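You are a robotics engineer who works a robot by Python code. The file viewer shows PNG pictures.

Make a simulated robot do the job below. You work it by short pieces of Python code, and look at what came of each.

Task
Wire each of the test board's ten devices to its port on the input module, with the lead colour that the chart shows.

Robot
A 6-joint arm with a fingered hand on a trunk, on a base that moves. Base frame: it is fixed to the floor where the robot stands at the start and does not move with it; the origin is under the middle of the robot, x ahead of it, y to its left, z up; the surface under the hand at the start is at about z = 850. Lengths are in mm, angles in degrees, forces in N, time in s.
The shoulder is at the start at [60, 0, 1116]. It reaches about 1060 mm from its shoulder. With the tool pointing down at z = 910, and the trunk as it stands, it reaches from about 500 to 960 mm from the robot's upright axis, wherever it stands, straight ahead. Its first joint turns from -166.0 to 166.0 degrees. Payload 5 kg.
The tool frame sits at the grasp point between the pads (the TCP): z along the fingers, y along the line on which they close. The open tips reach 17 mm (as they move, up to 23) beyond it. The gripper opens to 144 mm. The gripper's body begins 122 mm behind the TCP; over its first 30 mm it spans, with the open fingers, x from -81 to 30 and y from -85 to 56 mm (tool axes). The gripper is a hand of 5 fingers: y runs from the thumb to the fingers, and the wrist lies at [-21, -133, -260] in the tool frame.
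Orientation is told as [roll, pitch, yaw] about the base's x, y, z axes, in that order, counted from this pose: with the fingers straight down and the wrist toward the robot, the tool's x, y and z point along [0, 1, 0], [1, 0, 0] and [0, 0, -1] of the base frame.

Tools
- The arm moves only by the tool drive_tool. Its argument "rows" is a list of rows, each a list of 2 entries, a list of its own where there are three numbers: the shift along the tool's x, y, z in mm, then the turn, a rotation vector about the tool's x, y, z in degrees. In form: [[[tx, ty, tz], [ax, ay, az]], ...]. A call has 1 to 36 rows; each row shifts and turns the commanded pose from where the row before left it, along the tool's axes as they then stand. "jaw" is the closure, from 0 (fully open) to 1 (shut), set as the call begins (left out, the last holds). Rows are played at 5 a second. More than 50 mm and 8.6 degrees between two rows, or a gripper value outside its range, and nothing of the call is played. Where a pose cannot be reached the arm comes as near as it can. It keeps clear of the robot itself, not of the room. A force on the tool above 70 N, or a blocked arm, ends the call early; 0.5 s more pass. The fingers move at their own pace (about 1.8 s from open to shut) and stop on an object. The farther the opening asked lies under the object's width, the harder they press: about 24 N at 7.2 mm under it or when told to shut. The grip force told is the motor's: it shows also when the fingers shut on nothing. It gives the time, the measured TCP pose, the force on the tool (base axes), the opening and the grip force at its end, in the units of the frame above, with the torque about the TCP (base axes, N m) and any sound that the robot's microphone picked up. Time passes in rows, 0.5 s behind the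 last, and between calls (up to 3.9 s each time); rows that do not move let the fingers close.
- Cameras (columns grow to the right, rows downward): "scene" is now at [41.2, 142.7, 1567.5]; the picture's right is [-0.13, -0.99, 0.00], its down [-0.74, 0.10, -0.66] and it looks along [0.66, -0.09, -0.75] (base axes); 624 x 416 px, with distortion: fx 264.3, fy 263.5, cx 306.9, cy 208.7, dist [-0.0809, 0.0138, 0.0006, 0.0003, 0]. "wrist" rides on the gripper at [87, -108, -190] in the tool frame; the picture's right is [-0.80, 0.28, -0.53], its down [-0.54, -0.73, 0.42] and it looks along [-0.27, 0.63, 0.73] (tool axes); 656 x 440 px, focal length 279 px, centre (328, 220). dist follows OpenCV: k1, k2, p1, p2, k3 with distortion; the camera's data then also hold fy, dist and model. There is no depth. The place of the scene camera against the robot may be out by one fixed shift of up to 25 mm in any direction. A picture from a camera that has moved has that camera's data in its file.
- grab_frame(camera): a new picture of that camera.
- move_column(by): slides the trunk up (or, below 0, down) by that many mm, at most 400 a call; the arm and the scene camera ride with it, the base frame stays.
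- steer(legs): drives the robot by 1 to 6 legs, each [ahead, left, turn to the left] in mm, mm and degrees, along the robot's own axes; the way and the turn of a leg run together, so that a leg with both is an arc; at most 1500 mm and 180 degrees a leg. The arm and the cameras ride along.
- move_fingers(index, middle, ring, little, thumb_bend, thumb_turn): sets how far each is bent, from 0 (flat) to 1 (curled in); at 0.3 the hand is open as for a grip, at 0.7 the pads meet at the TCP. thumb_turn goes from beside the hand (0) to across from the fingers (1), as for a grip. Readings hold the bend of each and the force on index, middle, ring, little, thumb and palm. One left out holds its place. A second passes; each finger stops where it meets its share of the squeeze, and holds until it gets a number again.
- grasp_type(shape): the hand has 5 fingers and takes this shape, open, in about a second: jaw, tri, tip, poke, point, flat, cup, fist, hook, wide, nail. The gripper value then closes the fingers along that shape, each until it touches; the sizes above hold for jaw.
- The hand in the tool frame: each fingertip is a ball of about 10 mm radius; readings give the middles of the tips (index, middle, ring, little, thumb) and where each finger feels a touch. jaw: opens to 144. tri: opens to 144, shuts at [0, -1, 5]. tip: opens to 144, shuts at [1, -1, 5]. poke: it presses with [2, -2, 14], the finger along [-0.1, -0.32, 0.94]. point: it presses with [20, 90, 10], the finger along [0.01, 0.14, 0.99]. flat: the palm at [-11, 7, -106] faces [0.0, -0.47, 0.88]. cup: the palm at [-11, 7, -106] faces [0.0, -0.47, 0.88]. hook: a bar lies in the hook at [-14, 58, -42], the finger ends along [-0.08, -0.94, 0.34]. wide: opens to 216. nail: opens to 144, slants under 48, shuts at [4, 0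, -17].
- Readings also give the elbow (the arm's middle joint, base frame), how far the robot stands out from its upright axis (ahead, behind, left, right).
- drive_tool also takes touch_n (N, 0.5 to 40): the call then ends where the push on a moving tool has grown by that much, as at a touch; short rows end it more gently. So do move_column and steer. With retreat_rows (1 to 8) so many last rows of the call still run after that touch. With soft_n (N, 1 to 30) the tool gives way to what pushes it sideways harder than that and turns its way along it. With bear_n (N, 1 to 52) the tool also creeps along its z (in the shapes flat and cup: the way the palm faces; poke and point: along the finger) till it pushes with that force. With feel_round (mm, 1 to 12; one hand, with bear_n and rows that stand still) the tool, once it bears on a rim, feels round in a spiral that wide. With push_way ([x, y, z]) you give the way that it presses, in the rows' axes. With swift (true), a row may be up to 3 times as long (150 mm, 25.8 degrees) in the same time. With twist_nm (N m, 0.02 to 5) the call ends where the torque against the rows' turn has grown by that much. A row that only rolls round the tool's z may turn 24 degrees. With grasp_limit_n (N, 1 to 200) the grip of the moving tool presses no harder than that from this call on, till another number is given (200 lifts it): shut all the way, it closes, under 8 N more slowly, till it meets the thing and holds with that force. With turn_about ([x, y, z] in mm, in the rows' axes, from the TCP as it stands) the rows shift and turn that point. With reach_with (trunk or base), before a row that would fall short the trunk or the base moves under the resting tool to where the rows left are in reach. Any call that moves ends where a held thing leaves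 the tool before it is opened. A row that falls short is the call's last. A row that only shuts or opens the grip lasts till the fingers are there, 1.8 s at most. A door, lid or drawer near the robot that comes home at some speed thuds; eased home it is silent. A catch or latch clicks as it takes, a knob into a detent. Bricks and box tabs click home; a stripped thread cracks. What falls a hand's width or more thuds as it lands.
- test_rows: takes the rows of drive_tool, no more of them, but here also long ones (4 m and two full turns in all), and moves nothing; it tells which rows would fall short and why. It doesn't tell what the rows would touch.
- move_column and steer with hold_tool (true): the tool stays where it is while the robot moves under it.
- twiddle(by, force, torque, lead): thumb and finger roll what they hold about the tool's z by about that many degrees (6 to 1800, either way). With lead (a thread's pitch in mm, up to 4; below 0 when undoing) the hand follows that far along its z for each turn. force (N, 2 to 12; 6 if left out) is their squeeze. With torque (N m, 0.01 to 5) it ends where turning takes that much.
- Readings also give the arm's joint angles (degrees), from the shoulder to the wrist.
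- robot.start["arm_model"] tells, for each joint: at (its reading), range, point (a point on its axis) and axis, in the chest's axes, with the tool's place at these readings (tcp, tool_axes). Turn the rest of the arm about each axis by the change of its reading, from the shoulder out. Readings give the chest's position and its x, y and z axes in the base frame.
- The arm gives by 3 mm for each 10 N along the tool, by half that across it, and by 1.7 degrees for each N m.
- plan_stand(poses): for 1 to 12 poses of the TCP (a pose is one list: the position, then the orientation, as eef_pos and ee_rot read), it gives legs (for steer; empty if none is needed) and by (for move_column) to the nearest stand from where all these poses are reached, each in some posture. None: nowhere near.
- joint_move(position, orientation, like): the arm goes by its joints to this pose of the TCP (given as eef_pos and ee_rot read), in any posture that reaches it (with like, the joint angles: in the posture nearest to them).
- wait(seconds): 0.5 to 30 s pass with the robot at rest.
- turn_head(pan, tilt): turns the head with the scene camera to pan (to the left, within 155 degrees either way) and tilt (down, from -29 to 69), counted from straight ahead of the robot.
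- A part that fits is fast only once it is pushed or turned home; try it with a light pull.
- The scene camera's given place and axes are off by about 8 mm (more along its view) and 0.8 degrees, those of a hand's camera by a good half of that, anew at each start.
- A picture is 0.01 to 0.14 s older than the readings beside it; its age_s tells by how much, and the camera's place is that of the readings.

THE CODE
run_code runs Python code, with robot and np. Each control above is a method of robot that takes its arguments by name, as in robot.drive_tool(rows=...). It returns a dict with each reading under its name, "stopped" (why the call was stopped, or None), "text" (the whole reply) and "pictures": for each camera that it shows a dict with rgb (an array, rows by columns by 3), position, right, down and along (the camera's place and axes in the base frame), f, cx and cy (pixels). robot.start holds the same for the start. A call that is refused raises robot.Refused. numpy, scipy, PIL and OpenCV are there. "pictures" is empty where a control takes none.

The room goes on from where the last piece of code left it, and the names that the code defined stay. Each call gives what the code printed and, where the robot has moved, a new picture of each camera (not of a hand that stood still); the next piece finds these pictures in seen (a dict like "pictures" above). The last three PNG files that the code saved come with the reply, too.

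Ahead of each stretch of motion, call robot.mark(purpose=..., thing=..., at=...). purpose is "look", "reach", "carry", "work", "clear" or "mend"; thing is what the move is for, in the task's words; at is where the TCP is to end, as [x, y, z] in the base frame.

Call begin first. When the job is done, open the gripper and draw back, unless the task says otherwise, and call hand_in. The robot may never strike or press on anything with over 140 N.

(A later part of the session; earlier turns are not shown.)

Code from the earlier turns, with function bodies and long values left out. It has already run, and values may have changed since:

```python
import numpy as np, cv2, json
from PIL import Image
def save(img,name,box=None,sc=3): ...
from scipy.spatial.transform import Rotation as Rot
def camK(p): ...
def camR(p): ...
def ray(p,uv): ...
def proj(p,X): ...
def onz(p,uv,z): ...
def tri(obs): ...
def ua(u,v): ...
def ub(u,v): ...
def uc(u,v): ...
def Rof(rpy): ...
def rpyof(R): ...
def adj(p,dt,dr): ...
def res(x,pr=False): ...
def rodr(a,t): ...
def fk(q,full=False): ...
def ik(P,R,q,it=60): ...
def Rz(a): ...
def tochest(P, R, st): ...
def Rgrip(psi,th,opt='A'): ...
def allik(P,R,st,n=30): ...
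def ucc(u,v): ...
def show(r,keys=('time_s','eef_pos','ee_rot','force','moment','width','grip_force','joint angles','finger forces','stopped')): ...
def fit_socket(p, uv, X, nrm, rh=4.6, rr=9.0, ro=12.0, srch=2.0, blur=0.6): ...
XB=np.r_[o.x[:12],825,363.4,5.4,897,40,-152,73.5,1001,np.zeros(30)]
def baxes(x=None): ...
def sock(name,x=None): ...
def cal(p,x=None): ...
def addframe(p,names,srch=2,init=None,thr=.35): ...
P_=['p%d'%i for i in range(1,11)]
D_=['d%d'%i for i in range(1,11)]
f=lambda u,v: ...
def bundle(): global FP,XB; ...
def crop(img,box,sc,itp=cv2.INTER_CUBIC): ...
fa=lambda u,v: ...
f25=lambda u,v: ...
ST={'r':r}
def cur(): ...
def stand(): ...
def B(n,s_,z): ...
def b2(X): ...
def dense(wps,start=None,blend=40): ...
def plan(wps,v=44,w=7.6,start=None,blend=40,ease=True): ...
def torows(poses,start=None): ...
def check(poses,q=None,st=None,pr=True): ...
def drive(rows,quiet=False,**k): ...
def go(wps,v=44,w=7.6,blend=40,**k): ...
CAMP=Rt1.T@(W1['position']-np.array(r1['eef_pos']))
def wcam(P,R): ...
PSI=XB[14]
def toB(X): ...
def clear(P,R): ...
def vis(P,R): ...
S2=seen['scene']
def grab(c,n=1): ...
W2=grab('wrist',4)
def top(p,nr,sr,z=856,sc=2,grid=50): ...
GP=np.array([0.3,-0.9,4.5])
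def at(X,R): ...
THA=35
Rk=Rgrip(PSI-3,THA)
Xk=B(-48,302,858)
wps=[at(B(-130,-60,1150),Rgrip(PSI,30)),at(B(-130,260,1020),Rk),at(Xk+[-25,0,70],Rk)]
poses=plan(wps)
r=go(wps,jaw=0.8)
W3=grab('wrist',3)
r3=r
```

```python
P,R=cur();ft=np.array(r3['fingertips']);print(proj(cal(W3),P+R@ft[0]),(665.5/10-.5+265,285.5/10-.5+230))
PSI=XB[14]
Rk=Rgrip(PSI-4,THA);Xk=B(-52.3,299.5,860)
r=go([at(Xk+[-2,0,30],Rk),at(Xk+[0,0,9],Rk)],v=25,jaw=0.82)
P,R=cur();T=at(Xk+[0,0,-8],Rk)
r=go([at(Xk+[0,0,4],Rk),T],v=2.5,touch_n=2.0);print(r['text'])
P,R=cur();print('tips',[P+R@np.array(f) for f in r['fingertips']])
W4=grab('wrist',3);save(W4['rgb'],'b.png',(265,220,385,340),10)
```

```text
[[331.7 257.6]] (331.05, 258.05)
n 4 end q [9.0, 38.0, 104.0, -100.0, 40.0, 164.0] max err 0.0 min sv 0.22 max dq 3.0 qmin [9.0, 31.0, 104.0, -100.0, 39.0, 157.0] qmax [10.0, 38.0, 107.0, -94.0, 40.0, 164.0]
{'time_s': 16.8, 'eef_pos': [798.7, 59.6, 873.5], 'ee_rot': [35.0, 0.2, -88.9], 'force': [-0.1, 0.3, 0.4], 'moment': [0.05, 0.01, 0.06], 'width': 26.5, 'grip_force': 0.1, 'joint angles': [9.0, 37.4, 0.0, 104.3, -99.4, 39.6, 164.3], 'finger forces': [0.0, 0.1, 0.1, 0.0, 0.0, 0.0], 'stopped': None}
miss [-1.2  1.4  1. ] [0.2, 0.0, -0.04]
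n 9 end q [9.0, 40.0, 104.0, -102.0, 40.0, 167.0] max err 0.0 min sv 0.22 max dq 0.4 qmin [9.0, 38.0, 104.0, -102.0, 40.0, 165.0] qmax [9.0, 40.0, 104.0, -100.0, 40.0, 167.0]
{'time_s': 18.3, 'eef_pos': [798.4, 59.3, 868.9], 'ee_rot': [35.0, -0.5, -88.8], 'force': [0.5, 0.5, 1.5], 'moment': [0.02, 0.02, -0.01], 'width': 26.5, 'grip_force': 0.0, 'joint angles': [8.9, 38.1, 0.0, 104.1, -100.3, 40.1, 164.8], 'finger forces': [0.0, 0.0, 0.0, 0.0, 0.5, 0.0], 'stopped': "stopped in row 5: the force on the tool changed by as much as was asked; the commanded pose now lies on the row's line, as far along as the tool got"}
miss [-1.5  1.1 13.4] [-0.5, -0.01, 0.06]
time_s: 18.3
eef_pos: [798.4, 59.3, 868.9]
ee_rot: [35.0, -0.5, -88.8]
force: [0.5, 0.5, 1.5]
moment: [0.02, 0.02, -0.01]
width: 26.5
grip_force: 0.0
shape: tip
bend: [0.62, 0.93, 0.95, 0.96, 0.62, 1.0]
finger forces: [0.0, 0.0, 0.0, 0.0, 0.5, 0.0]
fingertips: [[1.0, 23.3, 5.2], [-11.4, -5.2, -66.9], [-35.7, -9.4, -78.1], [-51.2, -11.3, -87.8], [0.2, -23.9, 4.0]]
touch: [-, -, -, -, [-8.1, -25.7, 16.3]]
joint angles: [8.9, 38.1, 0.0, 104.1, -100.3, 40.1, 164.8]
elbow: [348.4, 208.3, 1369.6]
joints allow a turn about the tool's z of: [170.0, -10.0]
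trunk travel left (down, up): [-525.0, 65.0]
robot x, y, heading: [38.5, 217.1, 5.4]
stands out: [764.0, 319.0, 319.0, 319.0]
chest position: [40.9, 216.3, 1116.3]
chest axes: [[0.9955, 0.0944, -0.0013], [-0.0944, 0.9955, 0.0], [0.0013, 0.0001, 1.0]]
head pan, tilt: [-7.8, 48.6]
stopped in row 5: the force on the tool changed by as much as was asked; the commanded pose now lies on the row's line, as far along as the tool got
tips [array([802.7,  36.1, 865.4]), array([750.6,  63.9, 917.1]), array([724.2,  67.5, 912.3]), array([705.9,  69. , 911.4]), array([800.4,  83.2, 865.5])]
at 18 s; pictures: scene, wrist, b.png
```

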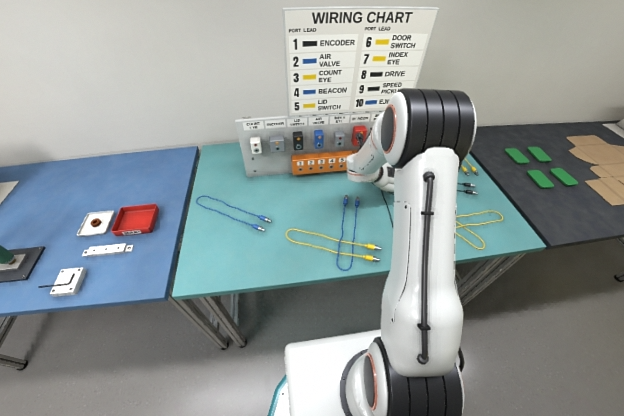

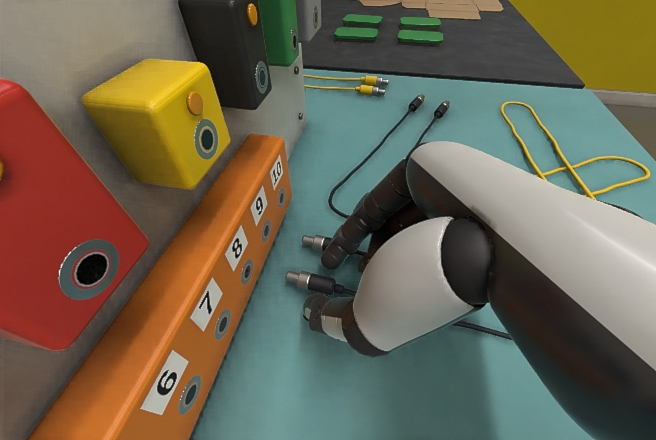

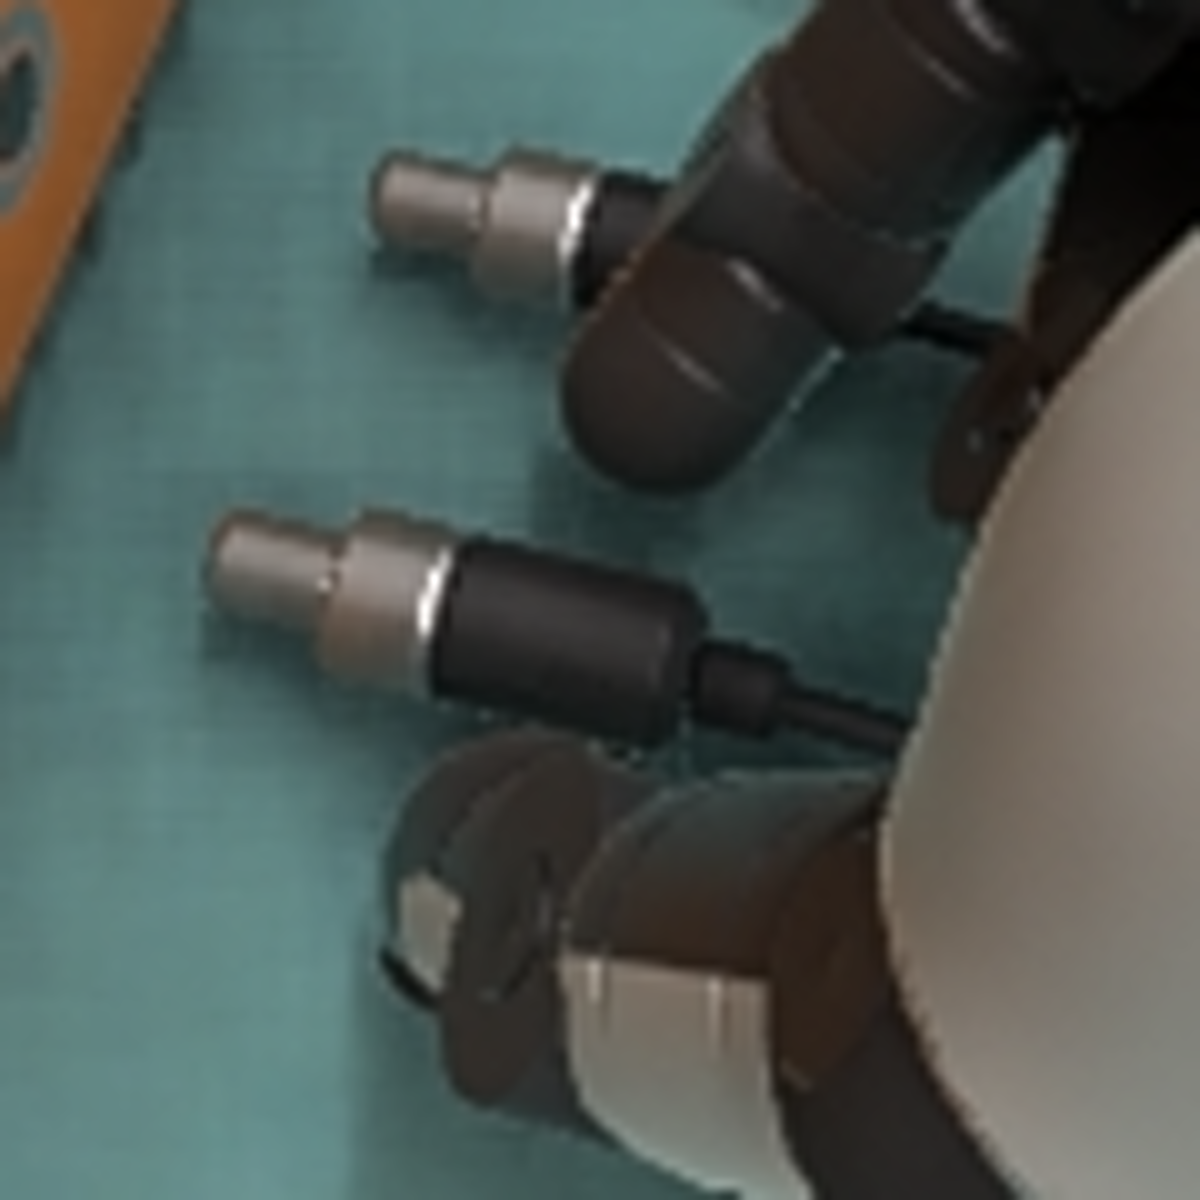

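```python
def hdir(psi): return np.array([np.cos(np.radians(psi)),np.sin(np.radians(psi)),0])
def Rg(psi,th,opt='A',roll=5.0):
    return Rot.from_rotvec(hdir(psi)*np.radians(roll if opt=='A' else -roll)).as_matrix()@Rgrip(psi,th,opt)
addframe(W4,['p6','p7','p8','p9','p10','d6','d7','d8'],2)
bundle()
Image.fromarray(top(W4,(-100,0),(270,370),z=858,sc=10,grid=10)).save('a.png')
P,R=cur();piv=P+R@np.array([-8.1,-25.7,16.3]);print(b2(P+R@GP),piv)
M=Rot.from_rotvec(hdir(PSI-4)*np.radians(5)).as_matrix()
T=(piv+M@(P-piv)+[0,0,.3],M@R);print(b2(T[0]+T[1]@GP))
```

```text
p6 [-2.2  1.6] 0.23 | p7 [-1.9  1.2] 0.16 | p8 [-1.7  1.1] 0.18 | p9 [-1.5  0.9] 0.12 | p10 [-1.3  0.9] 0.14 | d6 [-3.4  2.8] 0.33 | d7 [-2.1  1.7] 0.24 | d8 [-1.7  1.1] 0.55 | 
cost 9.3 264
cams [-11.64, 18.94, -0.73, -0.35, 0.31, 0.16, -2.27, -0.12, -0.45, -0.19, 0.44, 0.19]
board [828.86, 362.61, 5.12, 893.24, 39.99, -152.57, 73.94, 998.03] sd [1.27, 1.34, 2.73, 0.1, 0.13, 0.16, 1.93, 1.38, 0.19, 2.86, 0.1, 0.57, 0.18, 2.81]
depth [ 0.3  0.   1.   0.4  0.   0.   0.   0.1 -0.  -0. ] ds [ 0.   0.  -0.  -0.  -0.  -0.1  0.1  0.   0.  -0. ] dz [-0.1 -0.   0.   0.   0.  -0.   0.   0.1  0.  -0.1]
[-54.5 298.7 865.4] [800.6  84.9 850.7]
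[-54.6 299.9 863.5]
at 18 s; pictures: a.png
```

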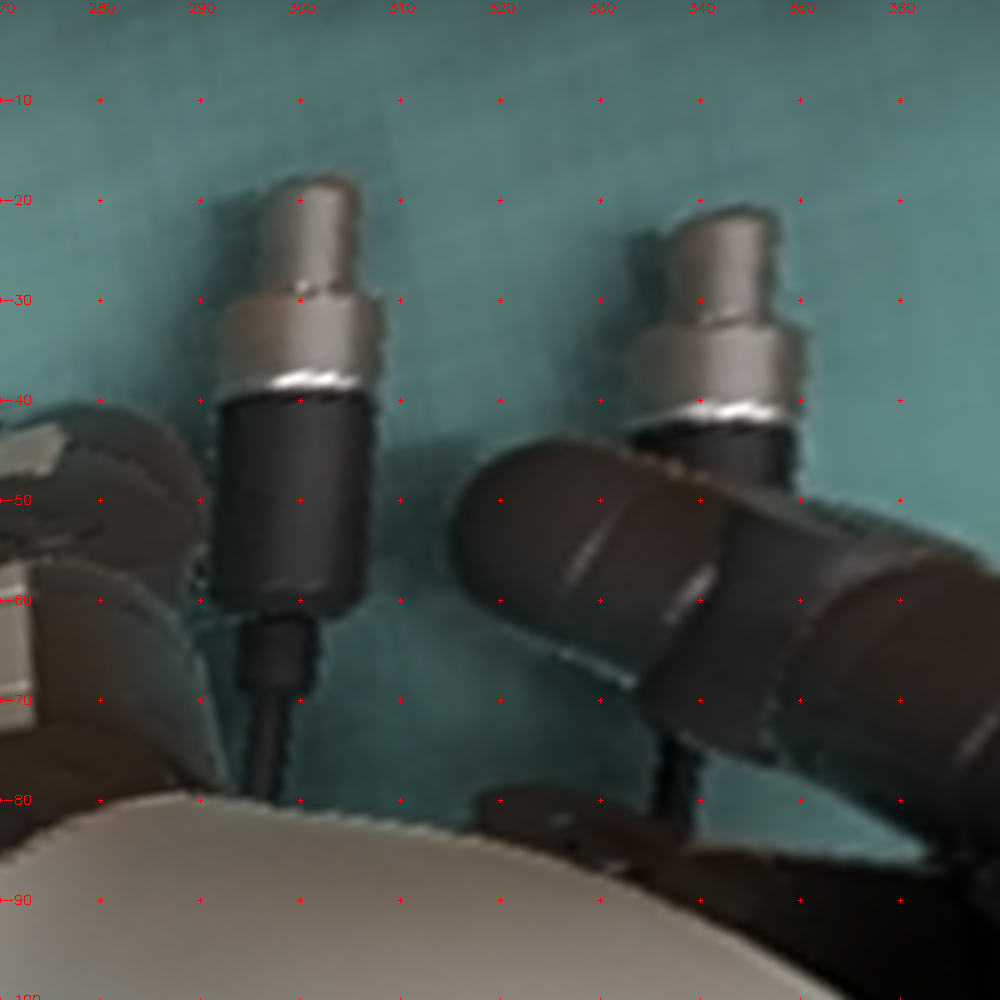

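```python
nn,uu=baxes()
T=(T[0]+nn*2.5-uu*0.9,T[1])
r=drive(torows([T]));
r=drive([[[0,0,0],[0,0,0]]]*5,jaw=1.0,grasp_limit_n=20);print(r['text'])
P,R=cur();print('tips',[b2(P+R@np.array(f)) for f in r['fingertips']])
print('touch',r.get('touch'))
W5=grab('wrist',3);r5=r;save(W5['rgb'],'b.png',(265,220,385,340),10)
```

```text
{'time_s': 18.9, 'eef_pos': [801.1, 58.5, 867.9], 'ee_rot': [35.4, 4.6, -89.0], 'force': [-1.9, -0.5, 6.3], 'moment': [-0.14, 0.02, -0.05], 'width': 26.8, 'grip_force': 0.1, 'joint angles': [10.8, 37.4, 0.0, 103.5, -94.5, 34.3, 163.4], 'finger forces': [5.8, 0.0, 0.0, 0.0, 0.0, 0.0], 'stopped': None}
{'time_s': 21.0, 'eef_pos': [800.9, 58.2, 868.4], 'ee_rot': [35.1, 4.7, -88.8], 'force': [0.2, 0.9, 2.6], 'moment': [0.0, -0.01, -0.04], 'width': 10.8, 'grip_force': 20.1, 'joint angles': [10.8, 37.4, 0.0, 103.6, -94.4, 34.0, 163.5], 'finger forces': [14.6, 0.1, 0.0, 0.0, 14.9, 0.0], 'stopped': None}
time_s: 21.0
eef_pos: [800.9, 58.2, 868.4]
ee_rot: [35.1, 4.7, -88.8]
force: [0.2, 0.9, 2.6]
mean force: [0.0, -0.59, 3.55]
moment: [0.0, -0.01, -0.04]
width: 10.8
grip_force: 20.1
shape: tip
bend: [0.69, 0.99, 1.0, 1.0, 0.67, 1.0]
finger forces: [14.6, 0.1, 0.0, 0.0, 14.9, 0.0]
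fingertips: [[2.7, 12.3, 5.4], [-12.3, -5.9, -80.0], [-35.0, -8.9, -90.9], [-52.2, -9.0, -99.4], [0.9, -14.2, 2.2]]
touch: [[1.6, 6.2, 7.1], -, -, -, [-1.0, -7.2, 7.3]]
joint angles: [10.8, 37.4, 0.0, 103.6, -94.4, 34.0, 163.5]
elbow: [340.3, 199.2, 1373.7]
joints allow a turn about the tool's z of: [180.0, -10.0]
trunk travel left (down, up): [-525.0, 65.0]
robot x, y, heading: [38.6, 217.1, 5.4]
stands out: [765.0, 319.0, 319.0, 319.0]
chest position: [40.9, 216.4, 1116.4]
chest axes: [[0.9955, 0.0944, -0.0013], [-0.0944, 0.9955, 0.0], [0.0013, 0.0001, 1.0]]
head pan, tilt: [-7.8, 48.6]
tips [array([-50.5, 313.1, 864.5]), array([-110.9,  295.8,  927.1]), array([-135.4,  290.7,  923.2]), array([-154.3,  289.1,  920.3]), array([-52.1, 286.6, 868.3])]
touch [[1.6, 6.2, 7.1], None, None, None, [-1.0, -7.2, 7.3]]
at 21 s; pictures: scene, wrist, b.png
```

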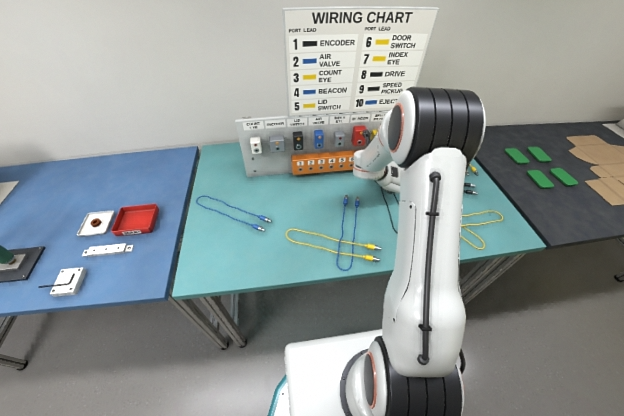

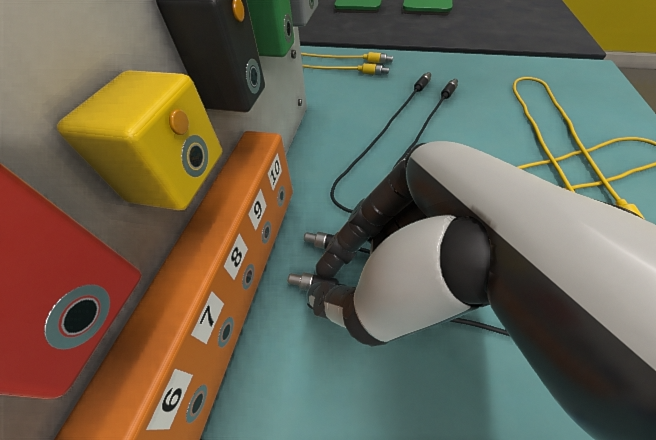

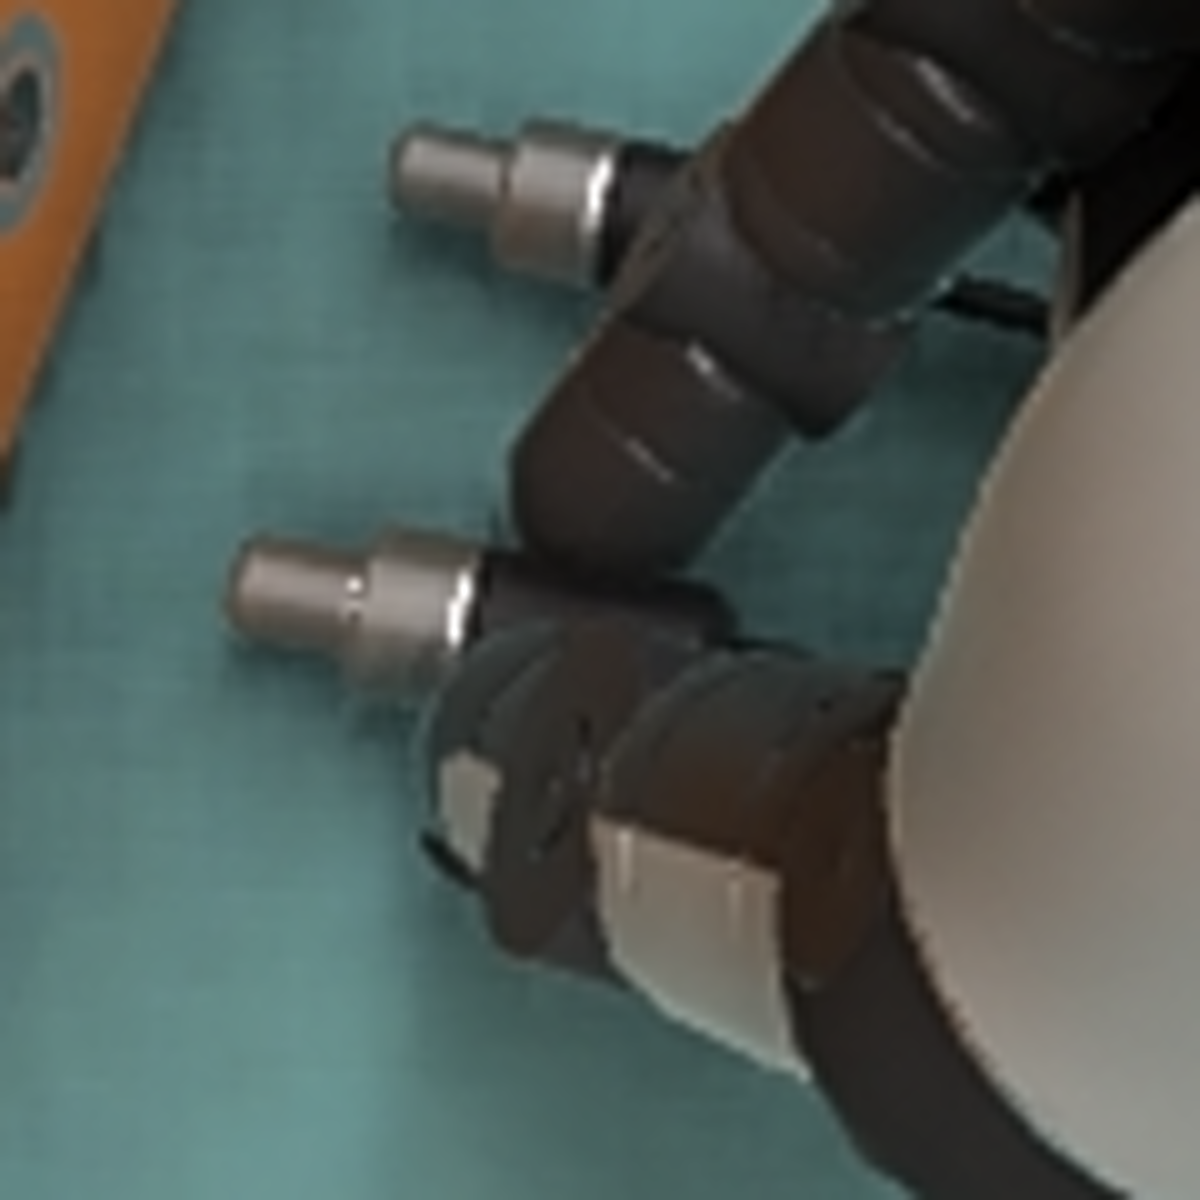

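```python
P,R=cur();Rk=R
robot.mark(purpose='carry',thing='black lead, first plug to port 1',at=(sock('p1')-nn*25).tolist())
r=go([(P+[0,0,15],R),(P+[0,0,45]-nn*20-uu*10,R)],v=15);print(r['text'])
W6=grab('wrist',3);r6=r
Image.fromarray(np.hstack([crop(W5['rgb'],(275,245,355,315),10),crop(W6['rgb'],(275,245,355,315),10)])).save('b.png')
```

```text
n 5 end q [10.0, 30.0, 108.0, -89.0, 35.0, 158.0] max err 0.0002 min sv 0.19 max dq 2.0 qmin [10.0, 30.0, 104.0, -93.0, 34.0, 158.0] qmax [11.0, 37.0, 108.0, -89.0, 35.0, 162.0]
{'time_s': 22.1, 'eef_pos': [796.8, 60.2, 887.2], 'ee_rot': [35.0, 4.8, -88.7], 'force': [0.0, -0.6, -0.8], 'moment': [-0.02, -0.03, 0.0], 'width': 0.0, 'grip_force': 9.0, 'joint angles': [10.8, 34.6, 0.0, 104.7, -91.5, 34.3, 159.9], 'finger forces': [0.0, 0.1, 0.0, 0.0, 0.1, 0.0], 'stopped': 'stopped in row 4: the held thing left the tool; the commanded pose is now the measured one'}
miss [ 16.7  -6.2 -26.2] [0.1, 0.1, 0.11]
time_s: 22.1
eef_pos: [796.8, 60.2, 887.2]
ee_rot: [35.0, 4.8, -88.7]
force: [0.0, -0.6, -0.8]
moment: [-0.02, -0.03, 0.0]
width: 0.0
grip_force: 9.0
shape: tip
bend: [0.68, 0.93, 0.95, 0.96, 0.7, 1.0]
finger forces: [0.0, 0.1, 0.0, 0.0, 0.1, 0.0]
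fingertips: [[2.3, 8.6, 7.2], [-12.9, -5.2, -67.3], [-35.1, -10.3, -78.2], [-50.3, -11.9, -87.9], [0.0, -10.3, 4.4]]
joint angles: [10.8, 34.6, 0.0, 104.7, -91.5, 34.3, 159.9]
elbow: [328.5, 201.5, 1386.6]
joints allow a turn about the tool's z of: [170.0, -10.0]
trunk travel left (down, up): [-525.0, 65.0]
robot x, y, heading: [38.6, 217.0, 5.4]
stands out: [761.0, 319.0, 319.0, 319.0]
chest position: [41.3, 216.2, 1116.4]
chest axes: [[0.9955, 0.0944, -0.0016], [-0.0944, 0.9955, 0.0001], [0.0016, 0.0, 1.0]]
head pan, tilt: [-7.8, 48.6]
stopped in row 4: the held thing left the tool; the commanded pose is now the measured one
at 22 s; pictures: scene, wrist, b.png
```

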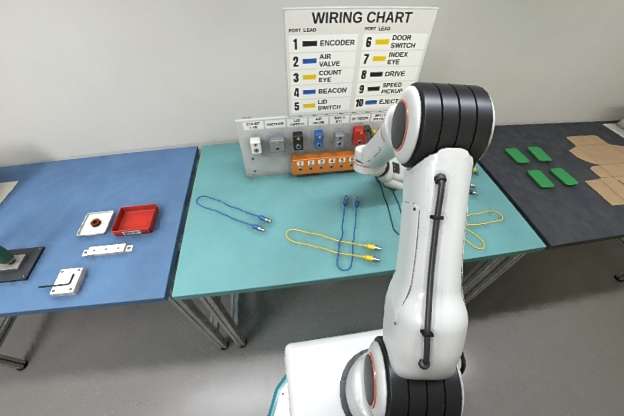

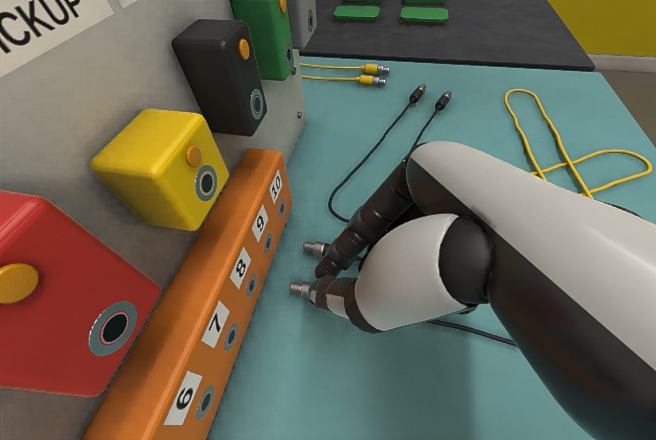

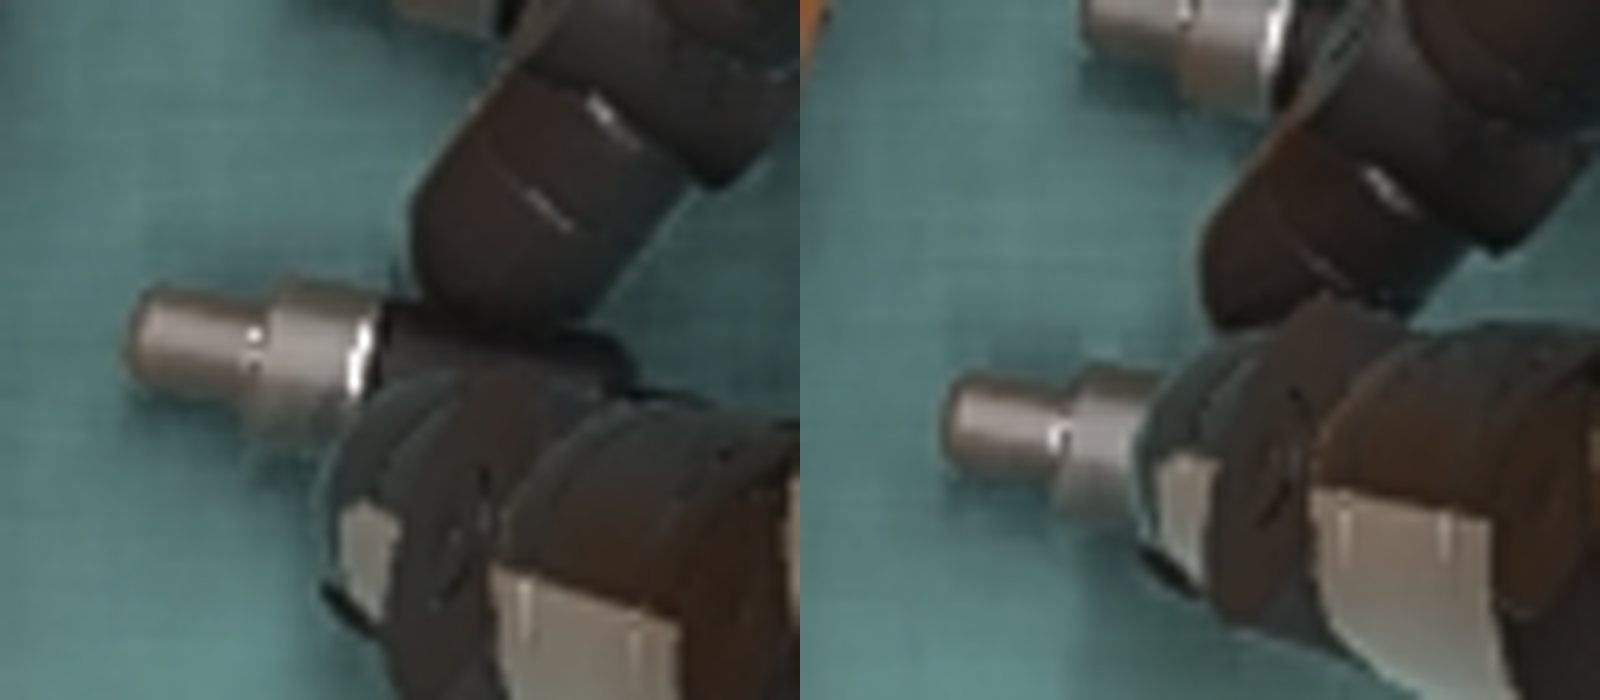

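```python
P,R=cur()
robot.mark(purpose='mend',thing='black lead, first plug',at=B(-56,300,900).tolist())
Rk=Rg(PSI-4,22,roll=0)
r=go([(B(-56,299,900),Rk)])
r=robot.grasp_type(shape='nail');ST['r']=r;print(r['fingertips'],r['width'])
r=drive([[[0,0,0],[0,0,0]]],jaw=0.83);print(r['text'])
W7=grab('wrist',3);r7=r;save(W7['rgb'],'b.png',(265,200,405,340),9)
```

```text
n 3 end q [8.0, 37.0, 94.0, -73.0, 49.0, 125.0] max err 0.0001 min sv 0.21 max dq 17.2 qmin [8.0, 35.0, 94.0, -84.0, 37.0, 125.0] qmax [10.0, 37.0, 102.0, -73.0, 49.0, 149.0]
{'time_s': 23.2, 'eef_pos': [798.3, 60.1, 899.9], 'ee_rot': [22.2, 0.3, -89.0], 'force': [-0.9, 0.2, -0.6], 'moment': [0.0, -0.01, -0.02], 'width': 0.0, 'grip_force': 19.9, 'joint angles': [8.5, 37.0, 0.0, 94.1, -72.7, 48.5, 125.0], 'finger forces': [0.0, 0.0, 0.0, 0.1, 0.0, 0.0], 'stopped': None}
miss [-1.5  0.3 -0.1] [0.3, -0.19, -0.14]
[[1.2, 75.6, 6.1], [-11.5, -6.4, -69.8], [-35.1, -8.9, -80.3], [-50.8, -10.4, -91.3], [0.8, -76.2, 5.3]] 132.6
{'time_s': 27.7, 'eef_pos': [797.6, 59.4, 901.2], 'ee_rot': [22.3, 0.2, -89.0], 'force': [-0.1, -0.1, 0.9], 'moment': [-0.03, -0.03, -0.02], 'width': 25.5, 'grip_force': 0.1, 'joint angles': [8.6, 36.9, 0.0, 94.3, -72.9, 48.2, 125.3], 'finger forces': [0.0, 0.0, 0.1, 0.0, 0.1, 0.1], 'stopped': None}
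time_s: 27.7
eef_pos: [797.6, 59.4, 901.2]
ee_rot: [22.3, 0.2, -89.0]
force: [-0.1, -0.1, 0.9]
mean force: [-0.1, 0.02, 0.03]
moment: [-0.03, -0.03, -0.02]
width: 25.5
grip_force: 0.1
shape: nail
bend: [0.72, 0.93, 0.95, 0.96, 0.48, 1.0]
finger forces: [0.0, 0.0, 0.1, 0.0, 0.1, 0.1]
fingertips: [[4.5, 22.7, -15.6], [-12.8, -4.9, -67.6], [-35.7, -10.1, -78.0], [-51.0, -11.3, -88.2], [3.4, -23.7, -17.3]]
joint angles: [8.6, 36.9, 0.0, 94.3, -72.9, 48.2, 125.3]
elbow: [339.4, 207.3, 1376.2]
joints allow a turn about the tool's z of: [150.0, -50.0]
trunk travel left (down, up): [-525.0, 65.0]
robot x, y, heading: [38.6, 217.1, 5.4]
stands out: [769.0, 319.0, 319.0, 319.0]
chest position: [41.0, 216.3, 1116.4]
chest axes: [[0.9955, 0.0944, -0.0014], [-0.0944, 0.9955, 0.0], [0.0014, 0.0001, 1.0]]
head pan, tilt: [-7.8, 48.6]
at 28 s; pictures: scene, wrist, b.png
```

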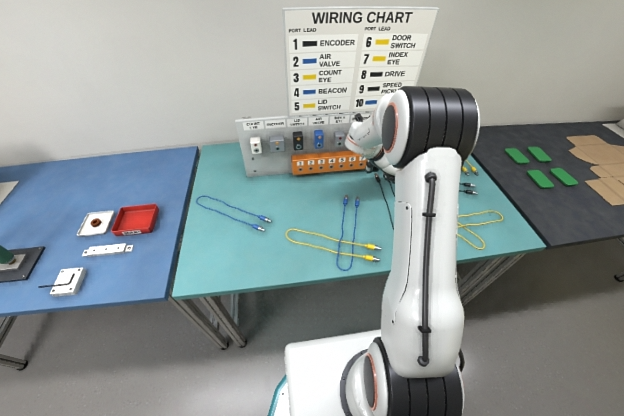

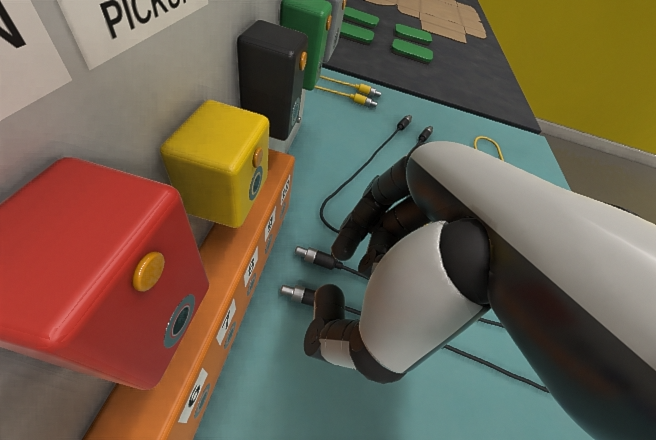

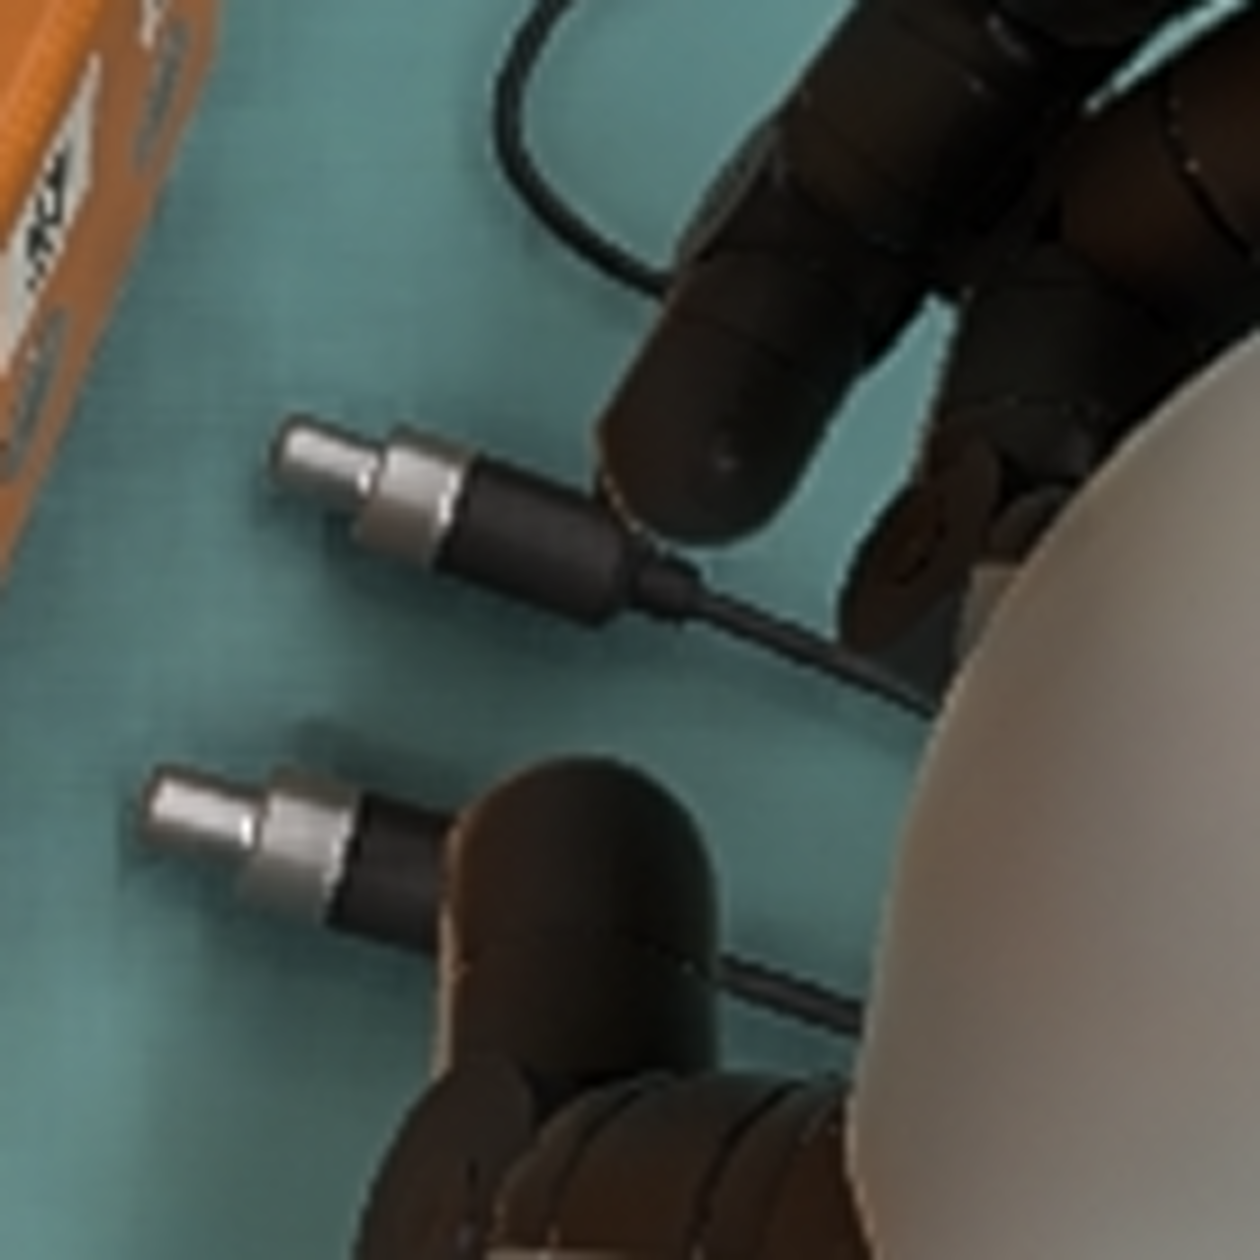

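```python
GP=np.array([4.0,-0.5,-16.5])
Image.fromarray(top(W7,(-100,0),(270,370),z=858.5,sc=10,grid=10)).save('a.png')
P,R=cur();print(b2(P+R@GP),b2(P+R@CAMP))
```

```text
[-60.7 298.6 918. ] [ -40.6  193.8 1109.6]
at 28 s; pictures: a.png
```

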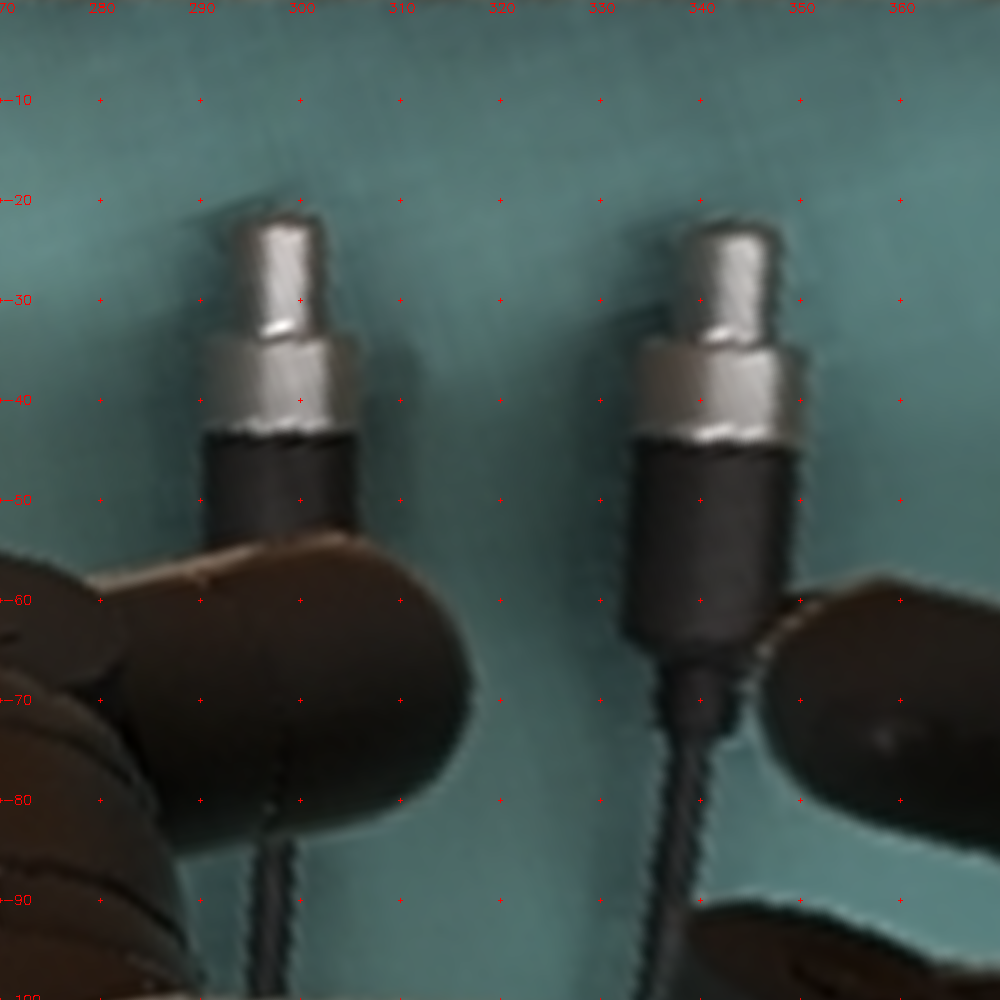

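```python
def tips(r=None):
    r=r or ST['r'];P=np.array(r['eef_pos']);R=Rof(r['ee_rot'])
    print('tipsB',[b2(P+R@np.array(r['fingertips'][i])) for i in(0,4)],'tool',r['fingertips'][0],r['fingertips'][4],'touch',r.get('touch'),'touchB',[b2(P+R@np.array(t)) for t in (r.get('touch') or []) if t])
Rk=Rg(PSI-1,22,roll=0);Xk=B(-54,296.5,860)
robot.mark(purpose='reach',thing='black lead, first plug',at=at(Xk,Rk)[0].tolist())
r=go([at(Xk+[0,0,30],Rk),at(Xk+[0,0,11],Rk)],v=25)
r=go([at(Xk+[0,0,5],Rk),at(Xk+[0,0,-4],Rk)],v=2.5,touch_n=3.0);tips()
W8=grab('wrist',3);save(W8['rgb'],'b.png',(265,200,405,340),9)
```

```text
n 3 end q [9.0, 42.0, 94.0, -78.0, 44.0, 131.0] max err 0.0 min sv 0.25 max dq 2.8 qmin [9.0, 38.0, 94.0, -78.0, 44.0, 127.0] qmax [9.0, 42.0, 94.0, -74.0, 47.0, 131.0]
{'time_s': 28.7, 'eef_pos': [806.2, 62.6, 853.0], 'ee_rot': [22.0, -0.3, -86.1], 'force': [-0.5, 0.8, 0.1], 'moment': [0.01, -0.03, -0.01], 'width': 25.5, 'grip_force': 0.0, 'joint angles': [8.7, 42.0, 0.0, 93.4, -77.4, 44.4, 130.8], 'finger forces': [0.0, 0.0, 0.1, 0.0, 0.0, 0.0], 'stopped': None}
miss [ 2.2  0.4 -1.2] [-0.3, -0.02, -0.24]
n 7 end q [9.0, 43.0, 94.0, -79.0, 43.0, 133.0] max err 0.0002 min sv 0.24 max dq 0.7 qmin [9.0, 42.0, 94.0, -79.0, 43.0, 132.0] qmax [9.0, 43.0, 94.0, -78.0, 44.0, 133.0]
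{'time_s': 29.9, 'eef_pos': [806.0, 60.4, 853.6], 'ee_rot': [21.9, -0.4, -85.7], 'force': [0.3, 0.6, 2.1], 'moment': [-0.08, 0.03, 0.05], 'width': 24.5, 'grip_force': 0.0, 'joint angles': [8.8, 41.9, 0.0, 93.8, -78.0, 43.9, 131.0], 'finger forces': [0.0, 0.0, 0.1, 0.0, 0.0, 0.1], 'stopped': "stopped in row 3: the force on the tool changed by as much as was asked; the commanded pose now lies on the row's line, as far along as the tool got"}
miss [ 2.  -1.8 14.4] [-0.41, 0.07, 0.16]
tipsB [array([-52.8, 321.3, 868.8]), array([-52.7, 275.1, 870.8])] tool [3.1, 22.5, -15.0] [3.4, -23.7, -17.3] touch None touchB []
at 30 s; pictures: scene, wrist, b.png
```

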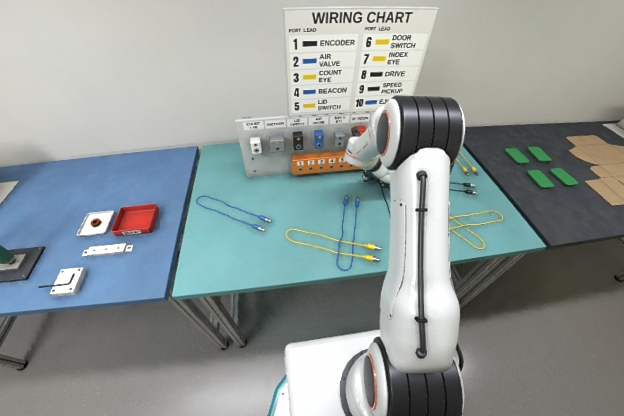

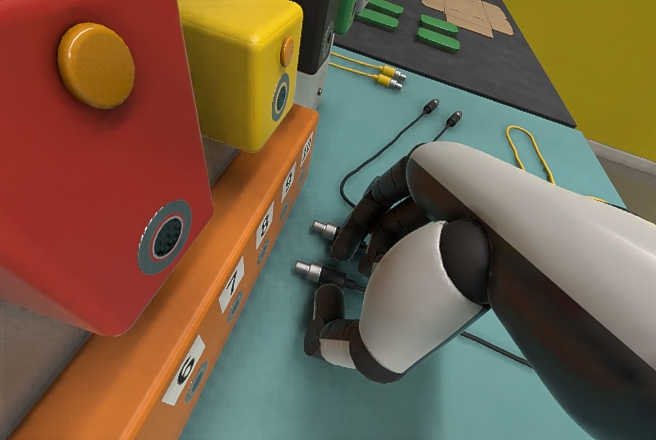

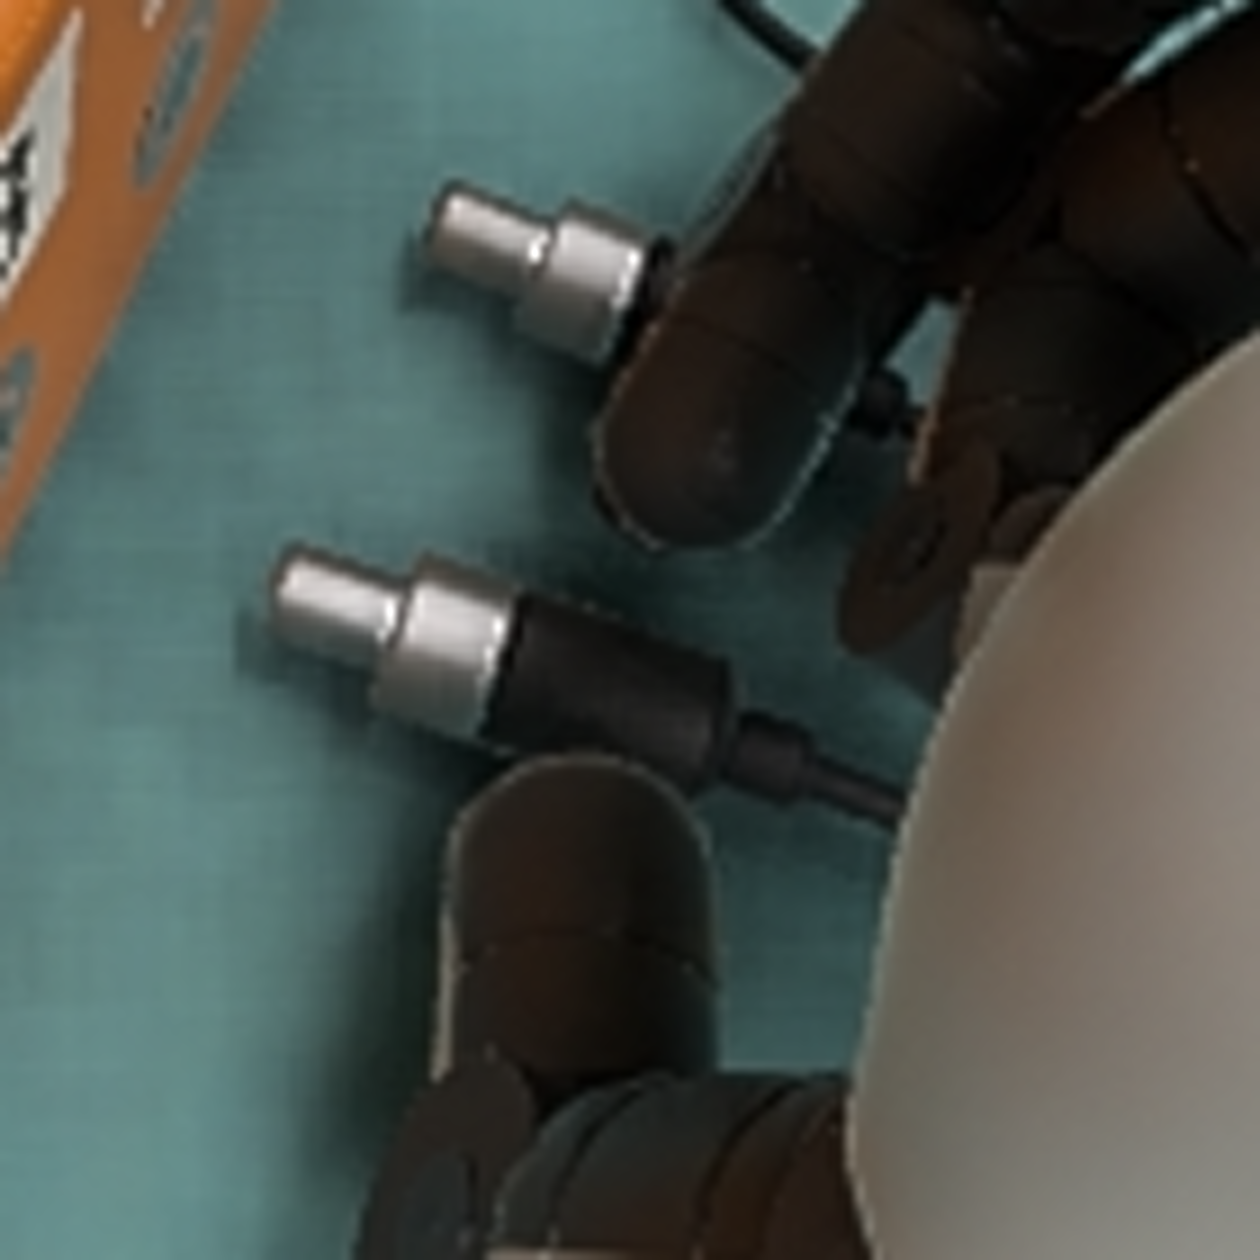

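```python
P,R=cur();nn,uu=baxes()
r=go([(P-uu*5+[0,0,-1]-nn*1,R),(P-uu*17+[0,0,-6]-nn*1,R)],v=4,touch_n=6.0);tips()
W9=grab('wrist',3);save(W9['rgb'],'b.png',(265,200,405,340),9)
```

```text
n 6 end q [7.0, 42.0, 94.0, -79.0, 45.0, 133.0] max err 0.0 min sv 0.25 max dq 0.4 qmin [7.0, 42.0, 94.0, -79.0, 44.0, 131.0] qmax [9.0, 42.0, 94.0, -78.0, 45.0, 133.0]
{'time_s': 31.6, 'eef_pos': [802.6, 79.5, 849.0], 'ee_rot': [22.0, -0.8, -85.7], 'force': [0.2, 0.9, 6.3], 'moment': [-0.34, 0.03, 0.04], 'width': 23.4, 'grip_force': 0.0, 'joint angles': [7.0, 42.1, 0.0, 94.4, -79.1, 45.1, 133.0], 'finger forces': [8.0, 0.1, 0.0, 0.0, 0.1, 0.1], 'stopped': None}
miss [-0.9  2.3  1.4] [-0.39, -0.13, 0.0]
tipsB [array([-54.9, 301.2, 865.6]), array([-54.4, 255.6, 866. ])] tool [3.2, 21.8, -16.3] [3.4, -23.7, -17.3] touch [[-3.4, 49.5, -21.9], None, None, None, None] touchB [array([-63.5, 328.7, 868.7])]
at 32 s; pictures: scene, wrist, b.png
```

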